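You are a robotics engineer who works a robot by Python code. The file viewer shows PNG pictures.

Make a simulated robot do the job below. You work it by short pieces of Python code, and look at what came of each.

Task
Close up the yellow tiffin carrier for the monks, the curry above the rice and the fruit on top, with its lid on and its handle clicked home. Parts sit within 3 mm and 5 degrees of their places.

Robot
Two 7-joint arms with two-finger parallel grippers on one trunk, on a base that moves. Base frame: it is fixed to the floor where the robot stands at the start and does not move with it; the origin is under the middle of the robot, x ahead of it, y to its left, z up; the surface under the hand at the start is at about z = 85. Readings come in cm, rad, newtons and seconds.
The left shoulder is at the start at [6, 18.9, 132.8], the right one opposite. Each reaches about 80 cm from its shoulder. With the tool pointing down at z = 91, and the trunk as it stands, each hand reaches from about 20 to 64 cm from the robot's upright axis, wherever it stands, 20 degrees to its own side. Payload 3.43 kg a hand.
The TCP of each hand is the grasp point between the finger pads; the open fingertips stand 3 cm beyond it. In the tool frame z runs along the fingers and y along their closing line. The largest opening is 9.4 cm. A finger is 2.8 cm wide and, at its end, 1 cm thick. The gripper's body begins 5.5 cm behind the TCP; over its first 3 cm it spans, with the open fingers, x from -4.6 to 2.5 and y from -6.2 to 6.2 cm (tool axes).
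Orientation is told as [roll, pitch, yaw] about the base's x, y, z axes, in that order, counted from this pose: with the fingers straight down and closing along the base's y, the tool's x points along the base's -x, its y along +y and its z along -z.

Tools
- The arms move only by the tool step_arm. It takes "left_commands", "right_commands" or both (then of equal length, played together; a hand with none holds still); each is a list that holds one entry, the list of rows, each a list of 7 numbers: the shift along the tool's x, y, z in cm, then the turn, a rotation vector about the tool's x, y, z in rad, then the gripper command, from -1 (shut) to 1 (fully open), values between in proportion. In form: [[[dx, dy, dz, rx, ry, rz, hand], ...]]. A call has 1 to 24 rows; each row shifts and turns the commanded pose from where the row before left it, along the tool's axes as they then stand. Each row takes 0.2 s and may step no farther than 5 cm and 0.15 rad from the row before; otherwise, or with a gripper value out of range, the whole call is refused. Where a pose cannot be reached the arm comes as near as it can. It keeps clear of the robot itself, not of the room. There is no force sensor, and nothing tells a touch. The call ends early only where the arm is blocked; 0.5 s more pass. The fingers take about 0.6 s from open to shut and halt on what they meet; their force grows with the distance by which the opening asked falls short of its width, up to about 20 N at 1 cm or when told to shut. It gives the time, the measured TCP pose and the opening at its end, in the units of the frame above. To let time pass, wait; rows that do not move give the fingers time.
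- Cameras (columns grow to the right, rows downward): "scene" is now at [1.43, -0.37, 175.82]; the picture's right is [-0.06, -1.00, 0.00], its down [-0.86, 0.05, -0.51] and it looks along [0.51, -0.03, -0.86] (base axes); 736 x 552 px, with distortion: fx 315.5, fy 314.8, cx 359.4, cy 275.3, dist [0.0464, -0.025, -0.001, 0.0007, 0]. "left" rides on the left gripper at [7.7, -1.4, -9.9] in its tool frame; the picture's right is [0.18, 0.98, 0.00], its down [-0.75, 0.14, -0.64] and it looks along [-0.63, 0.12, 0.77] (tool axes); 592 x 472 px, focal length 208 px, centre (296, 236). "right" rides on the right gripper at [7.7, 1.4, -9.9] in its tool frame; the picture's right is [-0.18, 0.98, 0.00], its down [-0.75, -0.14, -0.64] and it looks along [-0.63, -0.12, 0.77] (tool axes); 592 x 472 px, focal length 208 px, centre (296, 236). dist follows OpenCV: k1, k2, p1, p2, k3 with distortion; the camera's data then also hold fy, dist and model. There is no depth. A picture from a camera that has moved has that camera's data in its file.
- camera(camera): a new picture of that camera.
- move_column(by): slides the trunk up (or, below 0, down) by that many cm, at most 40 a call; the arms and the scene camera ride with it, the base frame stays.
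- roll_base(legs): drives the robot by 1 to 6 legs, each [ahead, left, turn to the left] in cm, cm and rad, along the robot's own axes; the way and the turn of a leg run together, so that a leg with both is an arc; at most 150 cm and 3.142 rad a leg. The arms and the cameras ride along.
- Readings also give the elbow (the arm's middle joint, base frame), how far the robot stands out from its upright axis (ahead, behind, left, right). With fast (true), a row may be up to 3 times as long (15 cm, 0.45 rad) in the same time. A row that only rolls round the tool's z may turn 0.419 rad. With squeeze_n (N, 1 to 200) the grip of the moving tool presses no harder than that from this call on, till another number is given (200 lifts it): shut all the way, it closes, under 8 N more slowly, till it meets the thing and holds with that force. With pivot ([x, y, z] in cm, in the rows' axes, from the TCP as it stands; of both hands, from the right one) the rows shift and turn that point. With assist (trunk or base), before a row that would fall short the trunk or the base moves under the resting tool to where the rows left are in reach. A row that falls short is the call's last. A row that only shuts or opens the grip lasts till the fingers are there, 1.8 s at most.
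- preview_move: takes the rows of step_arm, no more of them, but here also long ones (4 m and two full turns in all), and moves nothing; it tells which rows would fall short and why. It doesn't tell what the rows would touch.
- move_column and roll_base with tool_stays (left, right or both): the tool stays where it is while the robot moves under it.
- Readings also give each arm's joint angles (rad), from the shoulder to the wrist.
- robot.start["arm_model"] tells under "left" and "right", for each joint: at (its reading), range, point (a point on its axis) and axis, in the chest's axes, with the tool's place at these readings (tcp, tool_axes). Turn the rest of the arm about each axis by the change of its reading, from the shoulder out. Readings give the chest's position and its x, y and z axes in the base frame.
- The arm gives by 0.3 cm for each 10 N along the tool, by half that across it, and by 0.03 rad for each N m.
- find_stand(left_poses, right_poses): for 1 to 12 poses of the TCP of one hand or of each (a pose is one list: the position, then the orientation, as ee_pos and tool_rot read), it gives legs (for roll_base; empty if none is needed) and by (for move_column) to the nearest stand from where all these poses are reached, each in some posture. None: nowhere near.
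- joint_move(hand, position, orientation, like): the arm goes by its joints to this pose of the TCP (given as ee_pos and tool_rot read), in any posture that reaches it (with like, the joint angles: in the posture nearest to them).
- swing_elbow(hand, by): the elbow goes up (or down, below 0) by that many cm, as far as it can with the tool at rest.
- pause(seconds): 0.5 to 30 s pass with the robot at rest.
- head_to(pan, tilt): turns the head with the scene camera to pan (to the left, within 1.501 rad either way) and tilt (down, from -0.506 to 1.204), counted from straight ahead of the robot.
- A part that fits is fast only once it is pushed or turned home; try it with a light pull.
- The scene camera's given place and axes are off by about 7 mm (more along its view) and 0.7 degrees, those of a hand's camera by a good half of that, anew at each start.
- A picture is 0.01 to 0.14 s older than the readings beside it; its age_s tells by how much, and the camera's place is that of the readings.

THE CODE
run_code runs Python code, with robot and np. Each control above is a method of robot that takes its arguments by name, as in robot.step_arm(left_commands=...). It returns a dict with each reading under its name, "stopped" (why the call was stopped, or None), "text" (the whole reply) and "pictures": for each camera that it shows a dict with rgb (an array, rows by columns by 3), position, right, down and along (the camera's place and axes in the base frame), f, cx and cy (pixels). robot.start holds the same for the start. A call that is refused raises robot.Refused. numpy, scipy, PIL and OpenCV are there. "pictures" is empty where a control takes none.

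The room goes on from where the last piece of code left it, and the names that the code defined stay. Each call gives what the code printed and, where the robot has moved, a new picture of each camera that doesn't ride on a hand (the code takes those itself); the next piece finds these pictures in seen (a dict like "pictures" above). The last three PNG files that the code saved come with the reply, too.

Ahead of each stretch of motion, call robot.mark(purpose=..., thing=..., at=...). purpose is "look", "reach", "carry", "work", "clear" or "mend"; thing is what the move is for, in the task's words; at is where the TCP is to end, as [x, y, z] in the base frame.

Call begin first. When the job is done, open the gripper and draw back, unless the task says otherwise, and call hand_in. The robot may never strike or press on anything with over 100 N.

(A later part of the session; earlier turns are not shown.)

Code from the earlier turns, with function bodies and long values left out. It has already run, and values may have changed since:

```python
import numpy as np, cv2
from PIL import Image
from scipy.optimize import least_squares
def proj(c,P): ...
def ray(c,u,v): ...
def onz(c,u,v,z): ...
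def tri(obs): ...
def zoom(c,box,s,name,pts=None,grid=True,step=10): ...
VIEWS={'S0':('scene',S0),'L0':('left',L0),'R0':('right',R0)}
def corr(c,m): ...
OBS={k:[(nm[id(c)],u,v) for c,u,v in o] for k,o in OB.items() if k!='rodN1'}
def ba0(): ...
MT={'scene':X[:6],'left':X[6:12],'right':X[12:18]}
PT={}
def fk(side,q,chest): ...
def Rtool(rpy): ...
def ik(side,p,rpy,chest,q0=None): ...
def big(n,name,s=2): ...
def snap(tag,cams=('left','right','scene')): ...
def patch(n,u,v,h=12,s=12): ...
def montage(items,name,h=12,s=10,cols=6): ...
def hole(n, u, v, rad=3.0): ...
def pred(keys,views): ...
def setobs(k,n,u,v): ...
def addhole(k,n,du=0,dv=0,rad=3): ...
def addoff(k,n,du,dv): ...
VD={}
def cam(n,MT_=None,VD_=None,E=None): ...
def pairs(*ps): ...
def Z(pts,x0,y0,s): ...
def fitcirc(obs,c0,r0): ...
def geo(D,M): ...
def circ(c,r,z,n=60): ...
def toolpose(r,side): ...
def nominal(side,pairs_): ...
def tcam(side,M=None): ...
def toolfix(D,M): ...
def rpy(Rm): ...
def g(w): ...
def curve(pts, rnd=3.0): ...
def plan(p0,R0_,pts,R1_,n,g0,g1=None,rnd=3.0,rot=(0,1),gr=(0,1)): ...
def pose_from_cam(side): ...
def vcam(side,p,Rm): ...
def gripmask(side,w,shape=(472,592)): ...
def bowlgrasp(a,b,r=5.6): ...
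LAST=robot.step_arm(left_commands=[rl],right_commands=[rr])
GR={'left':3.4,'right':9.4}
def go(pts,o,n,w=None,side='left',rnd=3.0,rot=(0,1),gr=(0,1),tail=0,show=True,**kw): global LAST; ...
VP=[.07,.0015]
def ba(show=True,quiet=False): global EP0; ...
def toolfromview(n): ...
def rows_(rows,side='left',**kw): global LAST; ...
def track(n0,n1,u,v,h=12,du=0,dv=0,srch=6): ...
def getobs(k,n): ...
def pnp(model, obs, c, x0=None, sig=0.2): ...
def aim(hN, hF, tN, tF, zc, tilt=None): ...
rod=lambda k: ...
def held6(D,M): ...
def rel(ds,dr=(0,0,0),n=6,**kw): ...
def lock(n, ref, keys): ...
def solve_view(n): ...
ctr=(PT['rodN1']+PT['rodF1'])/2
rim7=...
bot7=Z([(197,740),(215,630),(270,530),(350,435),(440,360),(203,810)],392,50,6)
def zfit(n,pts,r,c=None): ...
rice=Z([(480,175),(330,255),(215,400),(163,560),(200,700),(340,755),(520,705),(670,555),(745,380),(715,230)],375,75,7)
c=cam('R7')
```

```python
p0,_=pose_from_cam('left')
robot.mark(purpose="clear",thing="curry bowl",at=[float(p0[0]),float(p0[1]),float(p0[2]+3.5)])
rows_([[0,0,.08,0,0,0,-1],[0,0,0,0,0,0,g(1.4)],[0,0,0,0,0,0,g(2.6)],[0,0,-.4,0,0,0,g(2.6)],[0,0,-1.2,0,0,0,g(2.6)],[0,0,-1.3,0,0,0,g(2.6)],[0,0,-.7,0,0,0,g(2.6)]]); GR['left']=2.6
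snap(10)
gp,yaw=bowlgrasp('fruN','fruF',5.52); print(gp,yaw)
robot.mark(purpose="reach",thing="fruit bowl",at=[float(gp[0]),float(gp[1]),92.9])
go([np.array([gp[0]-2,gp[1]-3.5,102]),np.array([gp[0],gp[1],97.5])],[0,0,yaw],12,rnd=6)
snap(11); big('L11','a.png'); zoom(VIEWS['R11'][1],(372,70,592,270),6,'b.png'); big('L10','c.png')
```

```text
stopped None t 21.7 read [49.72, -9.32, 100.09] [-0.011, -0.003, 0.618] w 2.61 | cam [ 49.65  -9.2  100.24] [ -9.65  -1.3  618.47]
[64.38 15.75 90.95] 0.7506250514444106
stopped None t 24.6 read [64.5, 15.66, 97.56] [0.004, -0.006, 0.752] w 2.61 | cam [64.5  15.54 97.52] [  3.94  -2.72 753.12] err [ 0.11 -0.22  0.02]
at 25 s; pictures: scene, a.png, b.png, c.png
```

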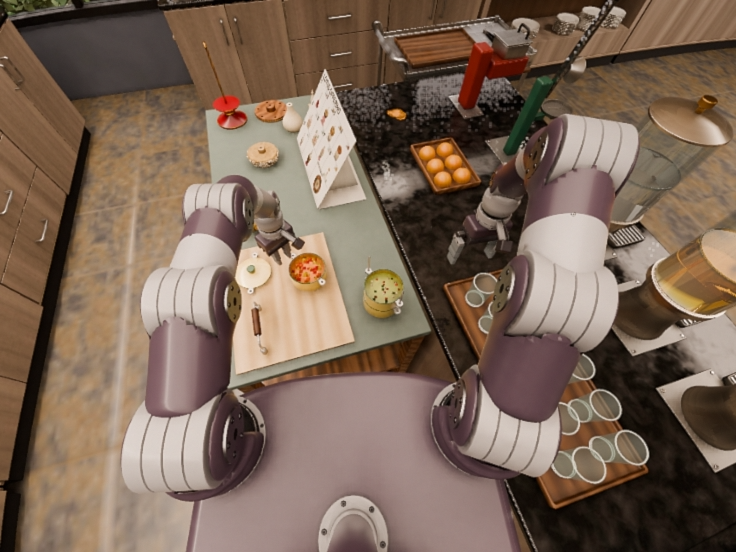

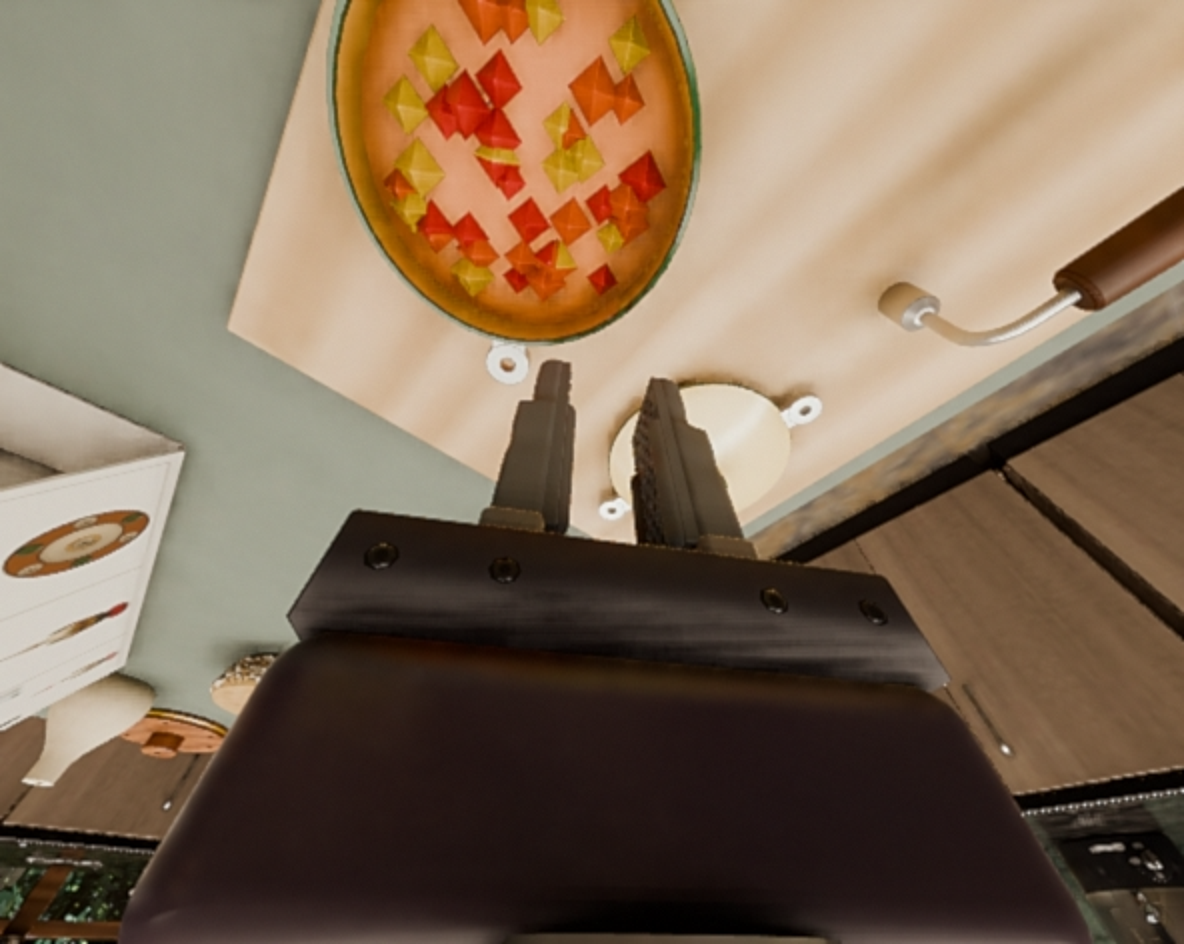

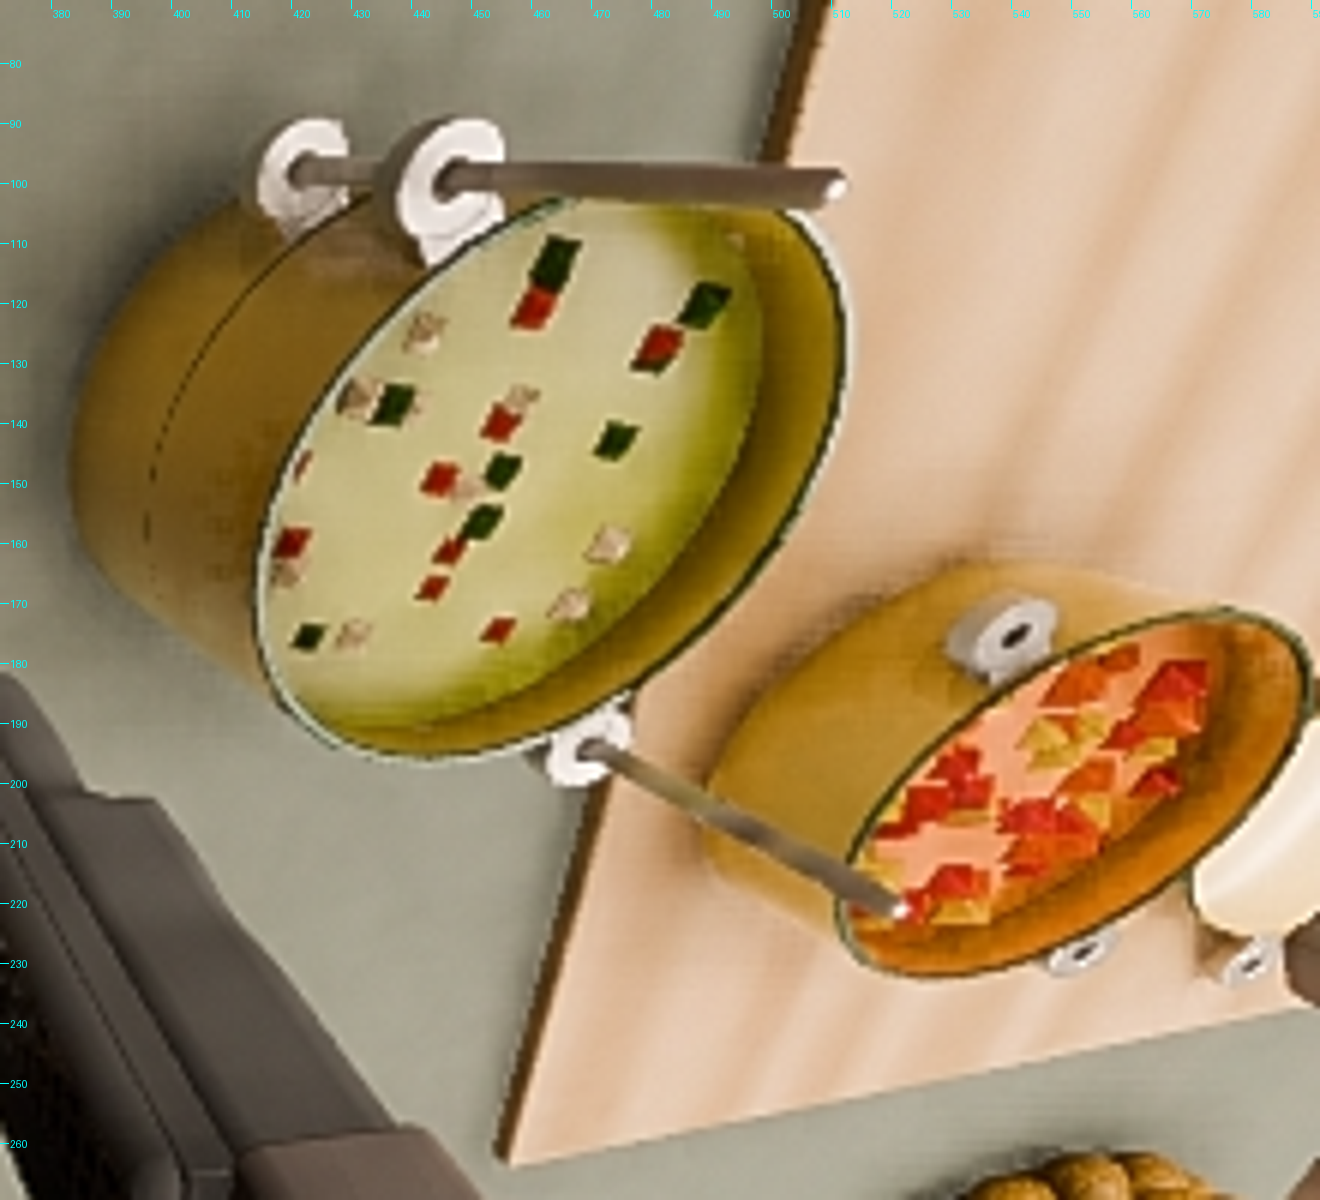

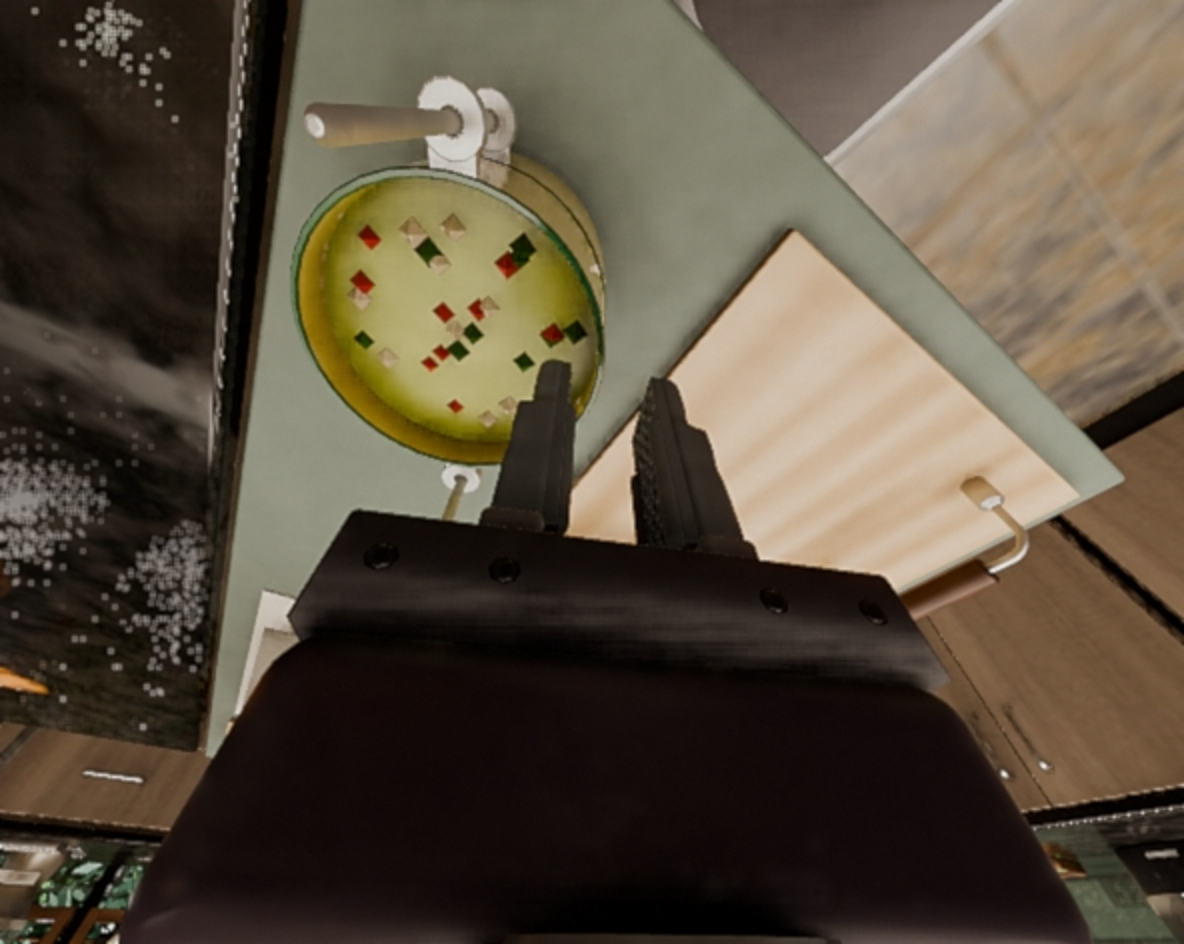

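```python
ims=[np.array(Image.fromarray(VIEWS[n][1]['rgb']).crop((452,140,592,280)).resize((420,420),Image.BICUBIC)) for n in('R9','R10','R11')]
ims2=[np.array(Image.fromarray(VIEWS[n][1]['rgb']).crop((215,210,355,350)).resize((420,420),Image.BICUBIC)) for n in('S1','S10','S11')]
Image.fromarray(np.vstack([np.hstack(ims),np.hstack(ims2)])).save('a.png')
print(LAST['text'])
snap(12)
print(np.abs(VIEWS['L12'][1]['rgb'].astype(int)-VIEWS['L11'][1]['rgb']).mean(), track('L11','L12',253.5,182.5))
zoom(VIEWS['S12'][1],(275,240,345,305),12,'b.png')
zoom(VIEWS['L12'][1],(150,0,430,280),4,'c.png')
```

```text
time_s: 24.6
left_ee_pos: [64.5, 15.66, 97.56]
left_tool_rot: [0.004, -0.006, 0.752]
left_grip_width: 2.61
left_joint angles: [-0.009, 1.21, 0.229, 1.025, -0.009, 0.675, 0.764]
left_elbow: [44.43, 15.73, 137.02]
right_ee_pos: [54.18, -35.57, 110.15]
right_tool_rot: [0.073, 0.076, 0.182]
right_grip_width: 9.39
right_joint angles: [0.34, 0.737, 0.241, 1.529, 0.037, 0.735, -0.545]
right_elbow: [37.72, -30.29, 150.46]
left joints allow a turn about the tool's z of: [3.665, -2.269]
trunk travel left (down, up): [-90.0, 9.0]
robot x, y, heading: [7.48, -3.26, 0.002]
stands out: [62.1, 25.2, 25.4, 39.4]
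chest position: [7.86, -3.08, 132.79]
chest axes: [[1.0, 0.0019, -0.0025], [-0.0019, 1.0, 0.0005], [0.0025, -0.0005, 1.0]]
head pan, tilt: [-0.059, 1.03]
1.4565713754008245 (np.float32(253.50543), np.float32(182.49838), 0.9992464780807495)
at 25 s; pictures: a.png, b.png, c.png
```

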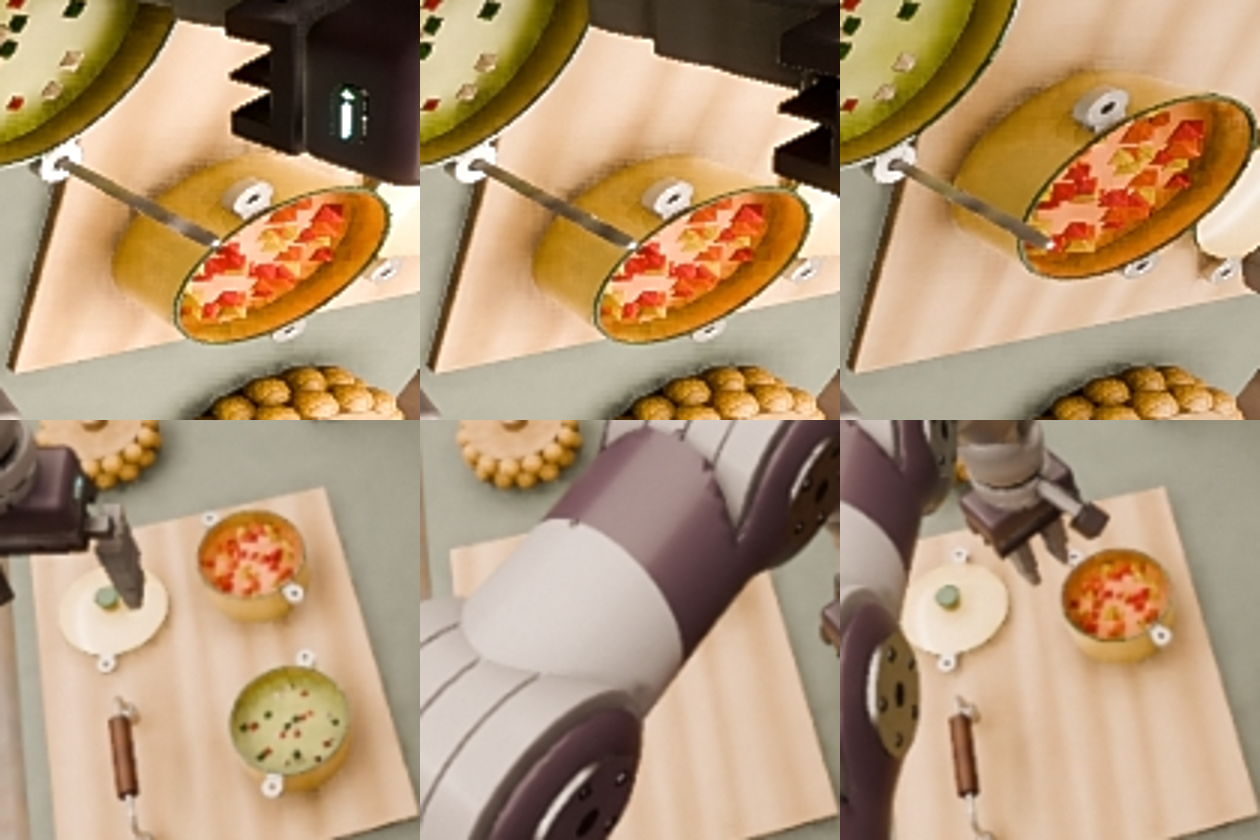

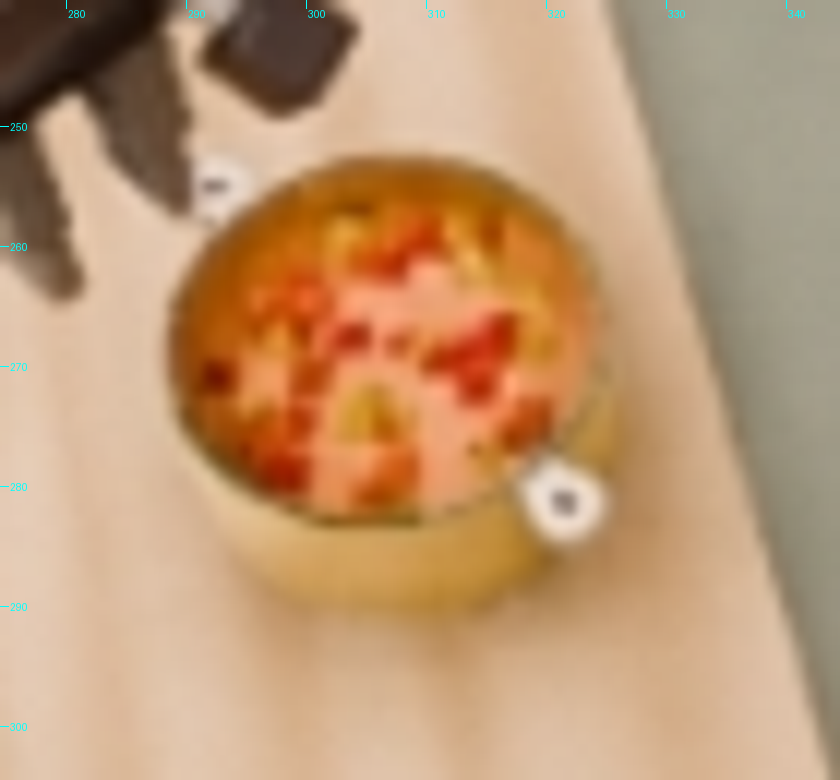

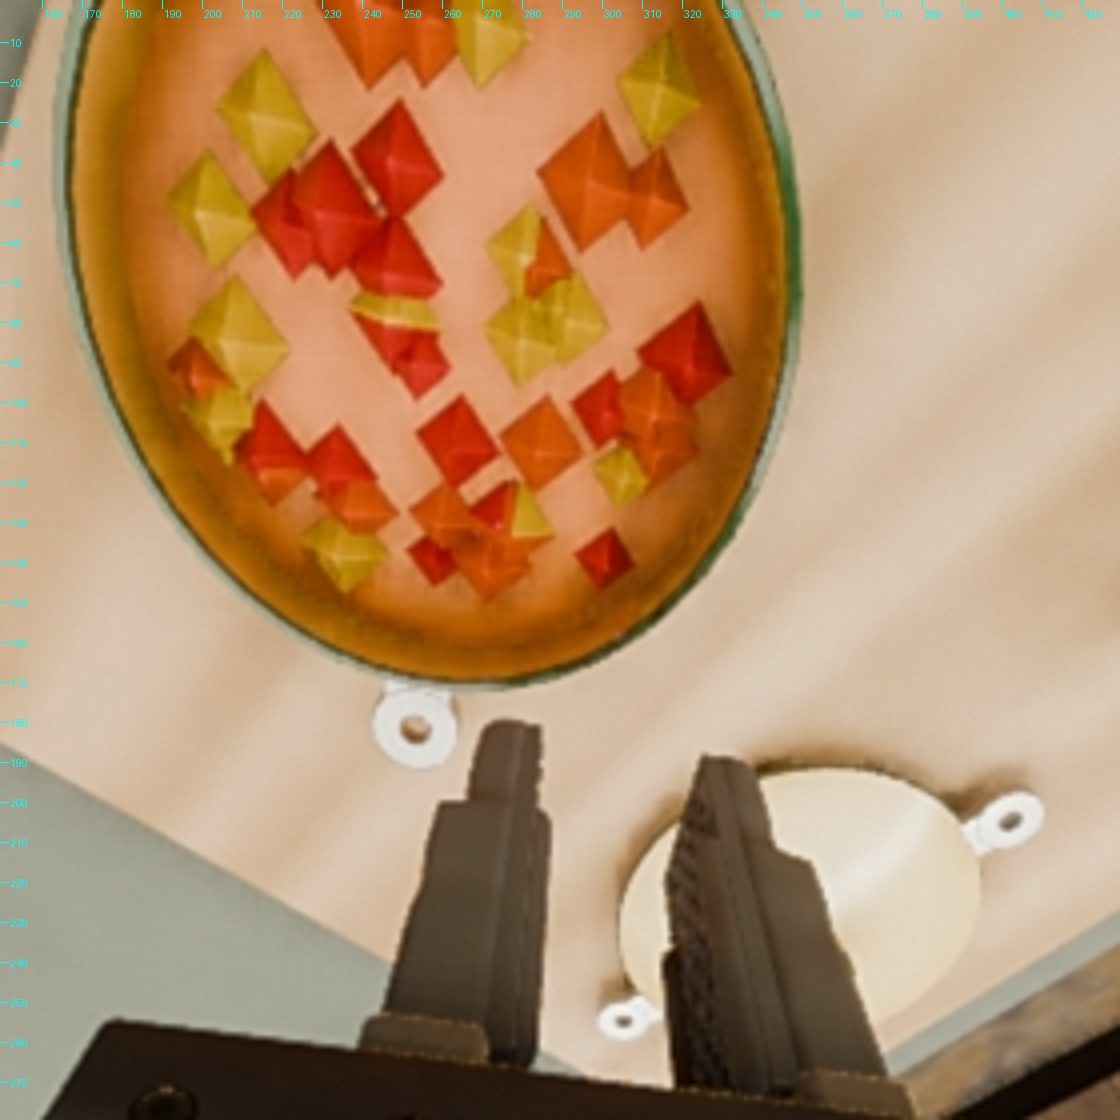

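```python
PT['fr2N']=PT['fruN']+[-5.5,-3,0]; PT['fr2F']=PT['fruF']+[-5.5,-3,0]
for k,n,u,v in [('fr2F','L12',253.5,181.25),('fr2F','S12',292.4,255.0),('fr2N','S12',321.6,281.4),('fr2N','R11',540.7,175.3),('fr2F','R11',551.7,228.3),
 ('lidF','R11',579.8,230.0),('brdFR','R11',456.5,263.3),('lidN','L12',402.3,204.5),('lidF','L12',305.5,255.0),('brdFR','L12',114,163.6)]: setobs(k,n,u,v)
for a,b in(('rodN0','r2N0'),('rodN1','r2N1'),('rodF1','r2F1')): PT[b]=PT[a].copy()
PT['c2N']=PT['rodN0']+[0,0,5.05]; PT['c2F']=PT['rodF0']+[0,0,5.05]
montage(pred(['r2N1','c2N','c2F','brdNR','brdNL','hanN'],['L10'])+pred(['r2N1','r2F1','c2N','c2F','lidF','brdFR'],['R10','R11'])+pred(['lidN','lidF','hanF','brdFR'],['L12'])+pred(['c2N','c2F'],['S12']),'a.png',h=12,s=10,cols=6)
```

```text
at 25 s; pictures: a.png
```

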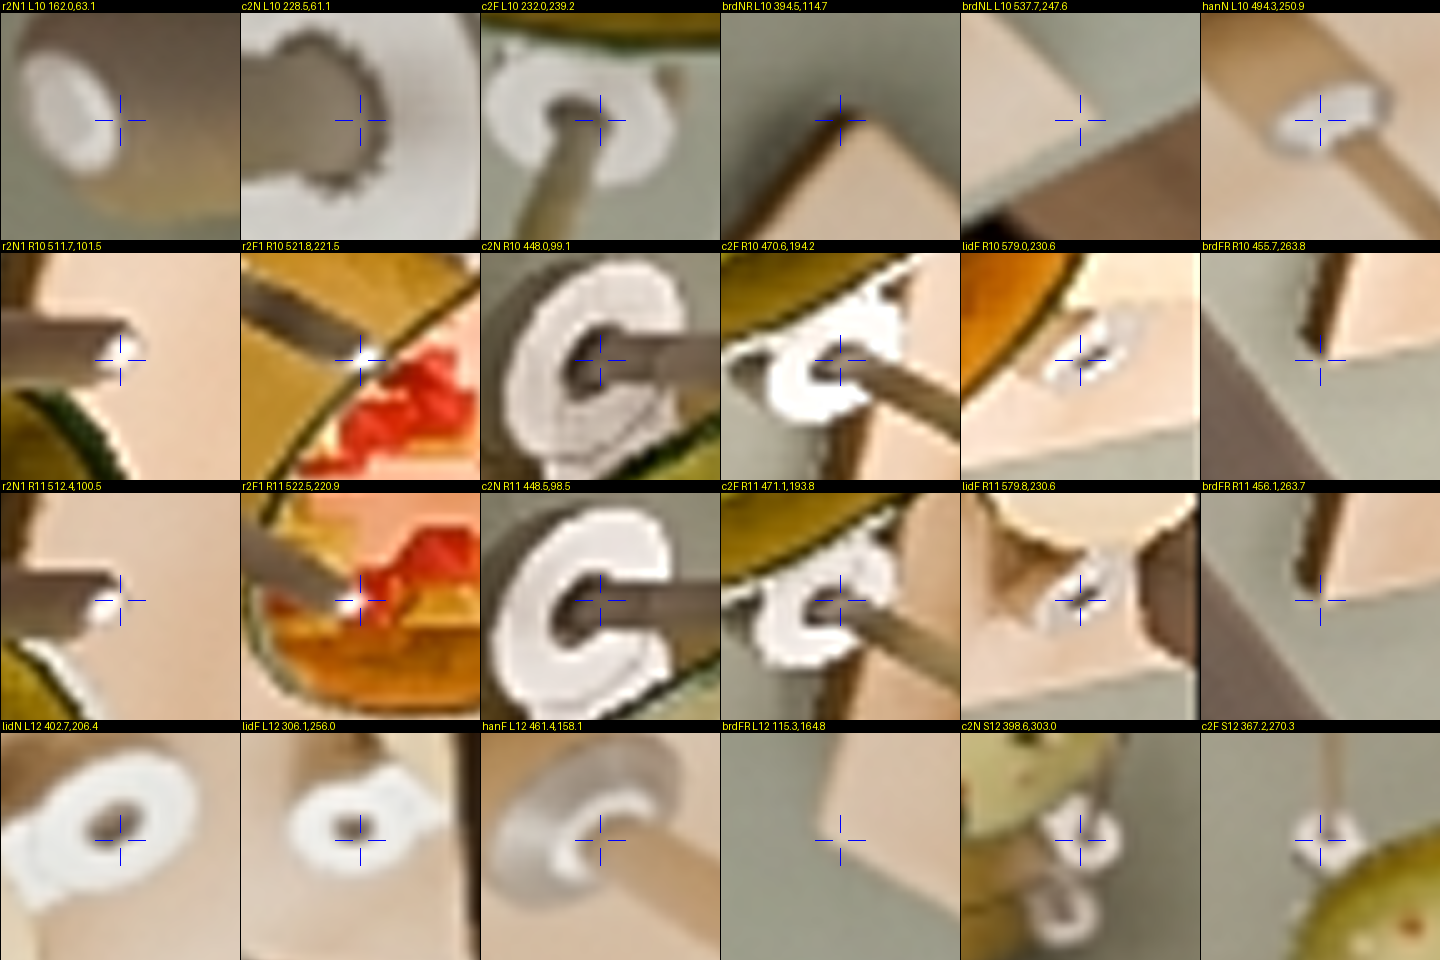

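```python
for k,n,du,dv in [('r2N1','L10',-5.0,-.7),('c2N','L10',-3.5,-.5),('c2F','L10',-2.0,-.1),('brdNR','L10',1.8,-.2),('brdNL','L10',2,0),('hanN','L10',1.2,-.2),
 ('r2N1','R10',.2,-.5),('r2F1','R10',.4,0),('c2N','R10',-.2,.2),('c2F','R10',-.2,.2),('lidF','R10',1.2,-.4),('brdFR','R10',1.0,-.4),
 ('r2N1','R11',-1.7,.7),('r2F1','R11',-1.0,.5),('c2N','R11',-1.5,1.0),('c2F','R11',-.9,.9),('hanF','L12',-1.3,-1.3),('c2N','S12',.6,-.3),('c2F','S12',.7,-.3)]: addoff(k,n,du,dv)
setobs('brdFR','L12',113,165)
def geo2(D,M):
    L=np.linalg.norm(D['curF']-D['curN']); o=[]
    for a,b in(('fr2N','fr2F'),('r2N1','r2F1'),('c2N','c2F')):
        d=D[b]-D[a]; o+=[d[2]/.03,(np.linalg.norm(d[:2])-L)/.03]
    o+=[(D['fr2N'][2]-D['fruN'][2])/.02,(D['r2N1'][2]-D['rodN1'][2])/.03]
    o+=list((D['c2N']-D['r2N1'])[:2]/.06)+list((D['c2F']-D['r2F1'])[:2]/.06)
    return np.array(o)
EXTRA=[geo,toolfix,held6,geo2]
ba(['fr2N','fr2F','r2N1','r2F1','c2N','c2F','rodN0','rodN1','rodF1','lidN','lidF','hanN','hanF'])
pairs(('fr2N','fr2F'),('r2N1','r2F1'),('c2N','c2F'),('lidN','lidF'),('hanN','hanF'))
# fruit pieces seen by both cameras
for a,b in (((150+604/4-.5,558/4-.5),(372+1157/6-.5,70+783/6-.5)),((150+686/4-.5,362/4-.5),(372+1175/6-.5,70+683/6-.5)),((150+657/4-.5,92/4-.5),None)):
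    if b: print('piece',tri([(cam('L12'),*a),(cam('R11'),*b)]))
fc=(PT['fr2N']+PT['fr2F'])/2
print('fruit level',zfit('L12',Z([(128,150),(150,400),(270,580),(480,645),(640,590)],150,0,4),5.5,fc),zfit('R11',Z([(1210,740),(1150,820),(1050,890),(980,925)],372,70,6),5.5,fc))
print('rim',zfit('L12',Z([(63,150),(110,420),(260,620),(480,686),(680,595),(775,420),(795,250),(740,20)],150,0,4),5.62,fc))
print(bowlgrasp('fr2N','fr2F',5.52), toolfromview('L12')[0])
```

```text
left [-0.33  0.06 -0.19] [-0.48 -0.18 -0.08] sd [0.02 0.04 0.09] [0.09 0.07 0.06]
right [ 0.2  -0.46 -0.37] [0.25 0.02 0.07] sd [0.02 0.04 0.09] [0.07 0.05 0.05]
cost 82.4 dof 316
lidF [71.7  27.09 86.92] [0.08 0.07 0.11] S0(0.1,-0.1) L0(0.1,0.2) R0(0.1,0.1) L1(-0.0,0.0) R1(-0.1,-0.0) R2(-0.1,-0.0) R6(0.0,-0.0) R7(0.0,0.0) R8(-0.0,0.1) R11(0.1,0.3) L12(0.1,-0.1) R10(0.0,-0.1)
lidN [57.85 26.89 86.93] [0.07 0.06 0.11] L0(0.0,-0.1) R0(-0.1,-0.1) L1(0.0,-0.1) R1(-0.0,0.1) S1(0.0,-0.1) L2(-0.1,-0.1) L3(-0.0,-0.1) L12(0.1,0.2)
hanN [38.41 20.86 87.93] [0.08 0.12 0.17] S0(-0.1,-0.8) L0(0.3,-0.1) R0(-0.6,-0.5) L6(0.3,0.2) L10(-0.1,0.2)
rodN0 [ 47.31 -17.81  89.89] [0.05 0.04 0.1 ] S0(-0.2,0.1) L0(0.3,-0.0) R0(0.1,0.2) L1(0.0,-0.5) R1(0.3,0.4) S1(0.1,-0.1) R2(0.2,0.0) R3(0.3,0.1) L6(0.0,-0.2) R6(-0.4,-0.3) R7(-0.4,-0.3)
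rodF1 [ 58.56  -9.8  102.47] [0.05 0.04 0.1 ] L0(0.2,0.1) R0(-0.0,-0.1) L1(0.2,0.4) R1(0.1,0.2) R2(-0.0,0.0) R3(-0.0,0.0)
rodN1 [ 47.3  -17.81 102.47] [0.05 0.03 0.1 ] R1(-0.2,0.0) R0(0.1,0.0) S0(-0.3,-1.7) R2(-0.1,-0.1) R3(-0.0,-0.2) R6(0.0,0.1) R7(0.0,0.2)
hanF [51.88 23.91 87.96] [0.07 0.08 0.13] L2(0.2,0.1) R0(-0.4,0.5) L3(0.1,-0.2) L6(0.1,0.2) L12(-0.1,-0.2)
fr2F [67.93 13.41 90.94] [0.07 0.06 0.11] L12(-0.1,0.2) S12(0.2,0.1) R11(0.1,-0.3)
fr2N [57.71  4.13 90.95] [0.07 0.06 0.1 ] S12(0.0,0.1) R11(-0.1,-0.1)
r2N1 [ 47.41 -17.94 102.48] [0.05 0.04 0.1 ] L10(-0.0,-0.0) R10(-0.0,0.1) R11(0.1,0.1)
c2N [ 47.45 -17.98  94.96] [0.05 0.05 0.11] L10(0.0,-0.0) R10(-0.0,-0.1) R11(0.1,0.0) S12(-0.1,-0.1)
c2F [58.7  -9.98 94.97] [0.06 0.05 0.11] L10(0.1,0.1) R10(0.1,0.0) R11(-0.2,-0.2) S12(-0.1,-0.1)
r2F1 [ 58.66  -9.93 102.49] [0.06 0.05 0.1 ] R10(-0.1,0.0) R11(-0.1,-0.0)
fr2N [62.82  8.77 90.94] 13.81 42.2 -0.01
r2N1 [ 53.03 -13.93 102.48] 13.81 35.4 0.01
c2N [ 53.08 -13.98  94.96] 13.81 35.4 0.0
lidN [64.78 26.99 86.92] 13.85 0.9 -0.01
hanN [45.15 22.38 87.95] 13.81 12.8 0.03
piece (array([62.79, 13.29, 89.81]), [array([ 0.1, -0.1]), array([-0.1,  0.1])])
piece (array([59.71, 11.51, 89.76]), [array([ 0.3, -0.1]), array([-0.2,  0.1])])
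fruit level (np.float64(89.93), array([-0.22,  0.09,  0.25, -0.15, -0.07])) (np.float64(95.6), array([ 0.34, -0.96, -0.22,  1.04]))
rim (np.float64(91.51), array([-0.11,  0.04,  0.17, -0.04, -0.03, -0.07, -0.06, -0.06]))
(array([59.11, 12.86, 90.94]), np.float64(0.7371802996953263)) [64.52 15.66 97.55]
at 25 s; pictures: none, as the robot has not moved
```

```python
gp,yaw=bowlgrasp('fr2N','fr2F',5.52)
robot.mark(purpose="reach",thing="fruit bowl",at=[float(gp[0]),float(gp[1]),93.0])
p,Rm=toolfromview('L12'); off=pose_from_cam('left')[0]-p
go([np.array([gp[0],gp[1],97.0])+off,np.array([gp[0],gp[1],93.05])+off],[0,0,yaw],9,rnd=2.3,rot=(0,.6))
snap(13); big('L13','a.png')
p,Rm=pose_from_cam('left')
print({k:Rm.T@(PT[k]-p) for k in('fr2N','fr2F')})
montage(pred(['fr2N','lidN','hanF','hanN','brdFR'],['L13'])+pred(['fr2N','fr2F','r2N1','r2F1','lidF','brdFR'],['R13']),'b.png',h=14,s=8)
zoom(VIEWS['L13'][1],(110,20,340,280),5,'c.png')
```

```text
stopped None t 26.7 read [59.09, 12.91, 93.0] [-0.002, -0.004, 0.734] w 2.61 | cam [59.03 12.92 93.03] [  0.13  -0.15 733.56] err [-0.06  0.18  0.02]
{'fr2N': array([ 6.86, -5.64,  2.08]), 'fr2F': array([-6.94, -5.59,  2.09])}
at 27 s; pictures: scene, a.png, b.png, c.png
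```

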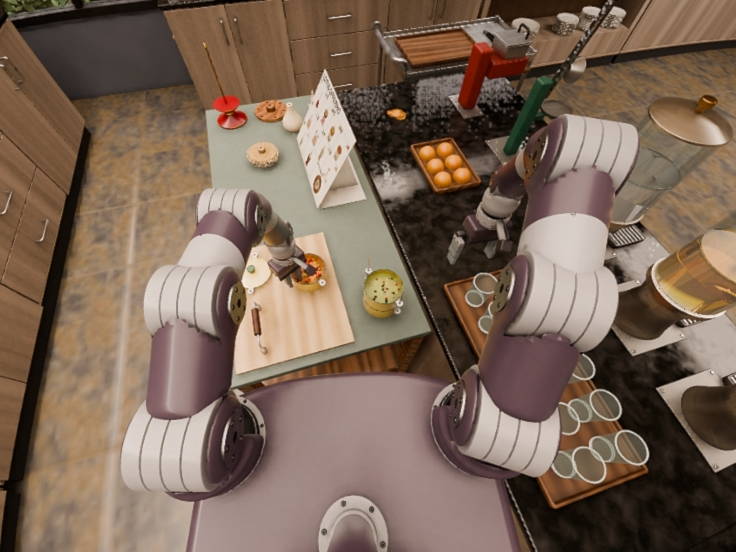

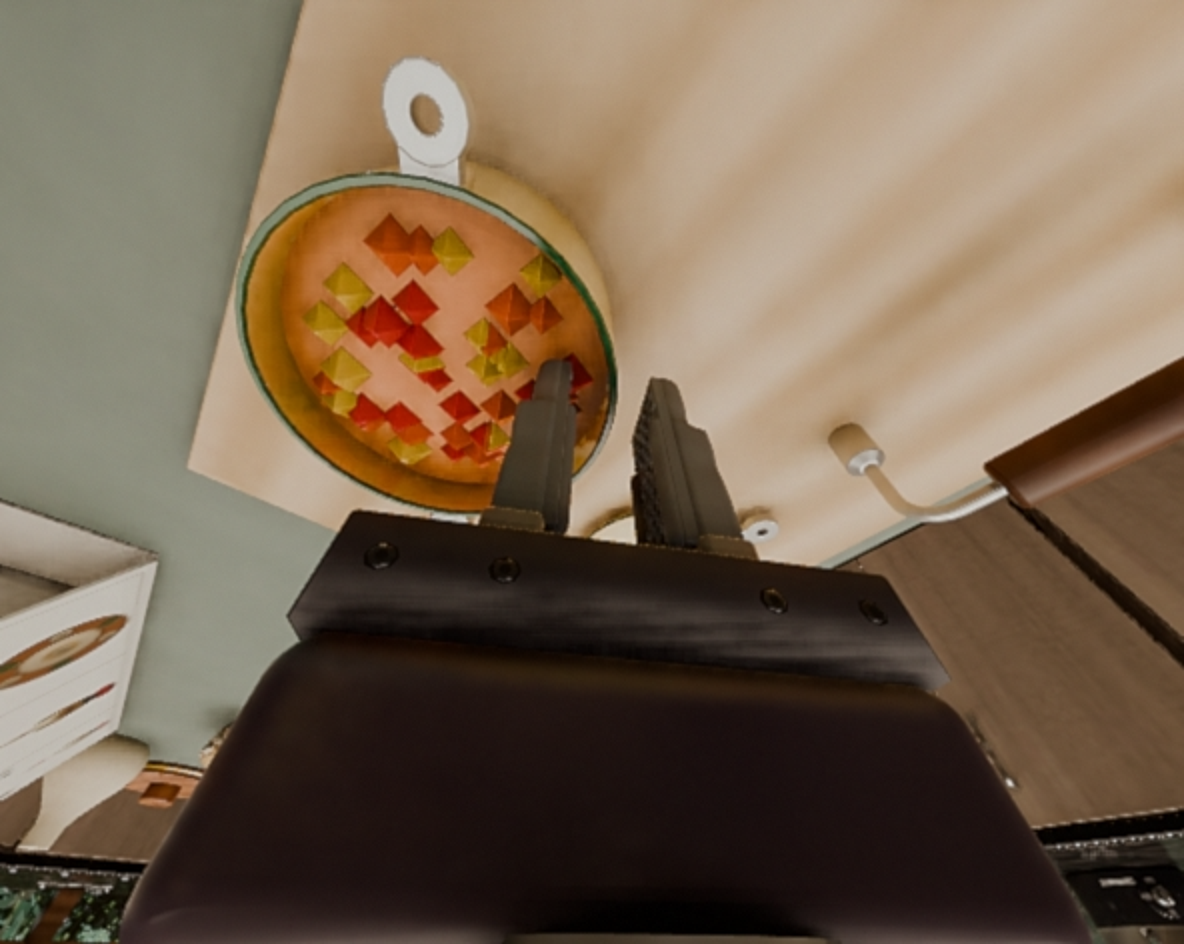

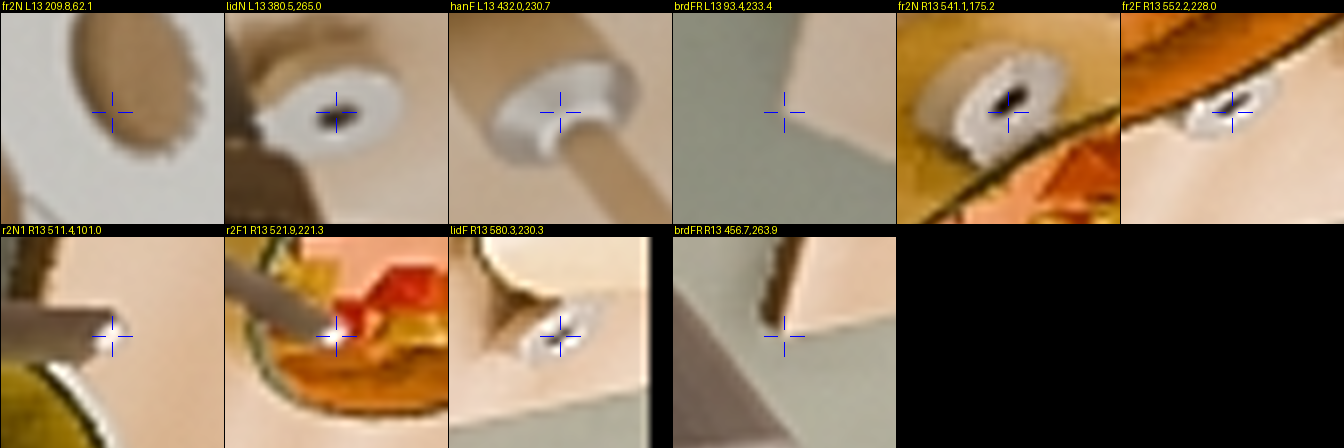

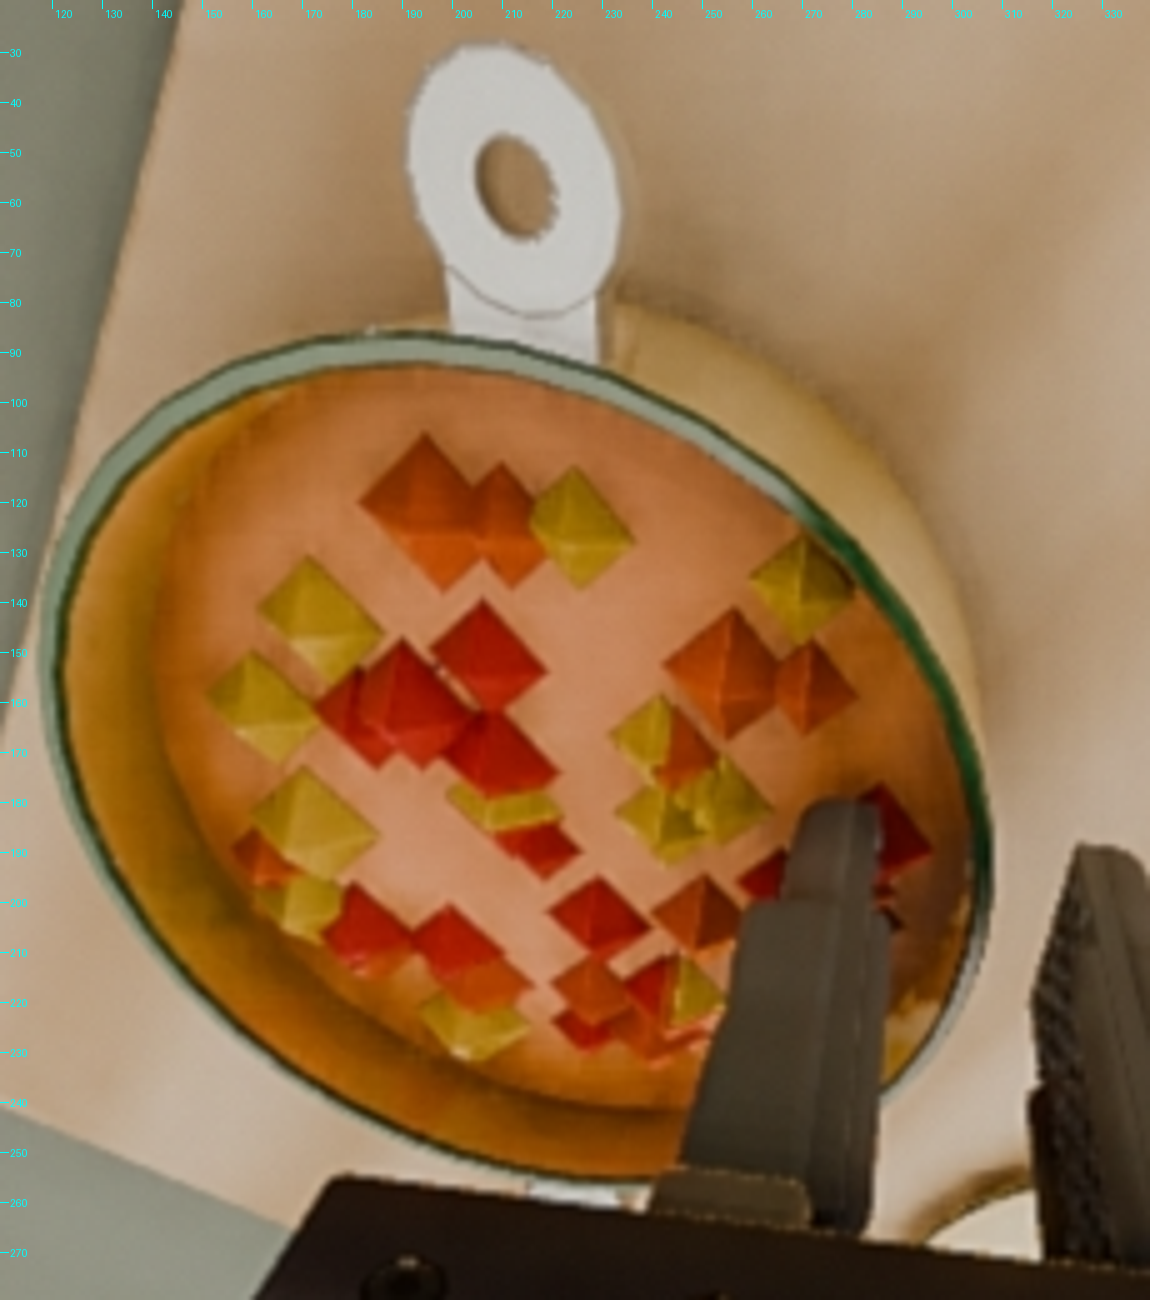

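```python
tc=tcam('left'); d=ray(tc,212.7,56.8); eN=tc['position']+d*(2.07-tc['position'][2])/d[2]; print(eN)
rim13=Z([(400,348),(600,385),(780,495),(900,630),(975,800),(975,950),(920,1060),(600,1180),(400,1130),(200,990),(80,810),(50,660),(110,480),(230,385)],110,20,5)
P=np.array([tc['position']+ray(tc,*uv)*(1.76-tc['position'][2])/ray(tc,*uv)[2] for uv in rim13])
s=least_squares(lambda x:np.linalg.norm(P[:,:2]-x[:2],axis=1)-x[2],[0,-5.5,5.6]); print('rim',s.x)
rows_([[s.x[0],s.x[1]+5.52,.08,0,0,0,g(1.6)],[0,0,0,0,0,0,g(.8)],[0,0,0,0,0,0,-1],[0,0,0,0,0,0,-1]]); GR['left']=0
snap(14)
robot.mark(purpose="carry",thing="fruit bowl",at=[49.8,-9.45,102.0])
rows_([[0,0,-d,0,0,0,-1] for d in (.25,.6,.9,.8,.45)])
snap(15); zoom(VIEWS['L15'][1],(110,20,340,280),5,'a.png'); zoom(VIEWS['R15'][1],(372,70,592,270),6,'b.png')
for uv in ((212.7,56.8),(172,143),(225,126),(205,231),(269,136)): print(np.round(np.array(track('L13','L14',*uv,h=11,srch=9)),2),np.round(np.array(track('L13','L15',*uv,h=11,srch=9)),2))
```

```text
[ 7.08 -5.49  2.07]
rim [ 0.19 -5.5   5.61]
stopped None t 27.8 read [58.95, 12.8, 93.03] [0.0, -0.002, 0.734] w 0.63 | cam [59.03 12.68 92.85] [  1.17   0.41 732.27]
stopped None t 29.1 read [58.94, 12.7, 95.94] [0.002, 0.0, 0.732] w 0.63 | cam [58.73 12.73 95.97] [  2.93   0.75 732.19]
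[213.5   63.22   0.99] [213.83  63.1    0.99]
[172.4  146.85   0.95] [172.76 146.34   0.92]
[225.05 130.36   0.96] [225.3  130.1    0.97]
[204.55 233.32   0.97] [205.06 233.06   0.96]
[268.77 140.9    0.94] [268.77 140.71   0.95]
at 29 s; pictures: scene, a.png, b.png
```

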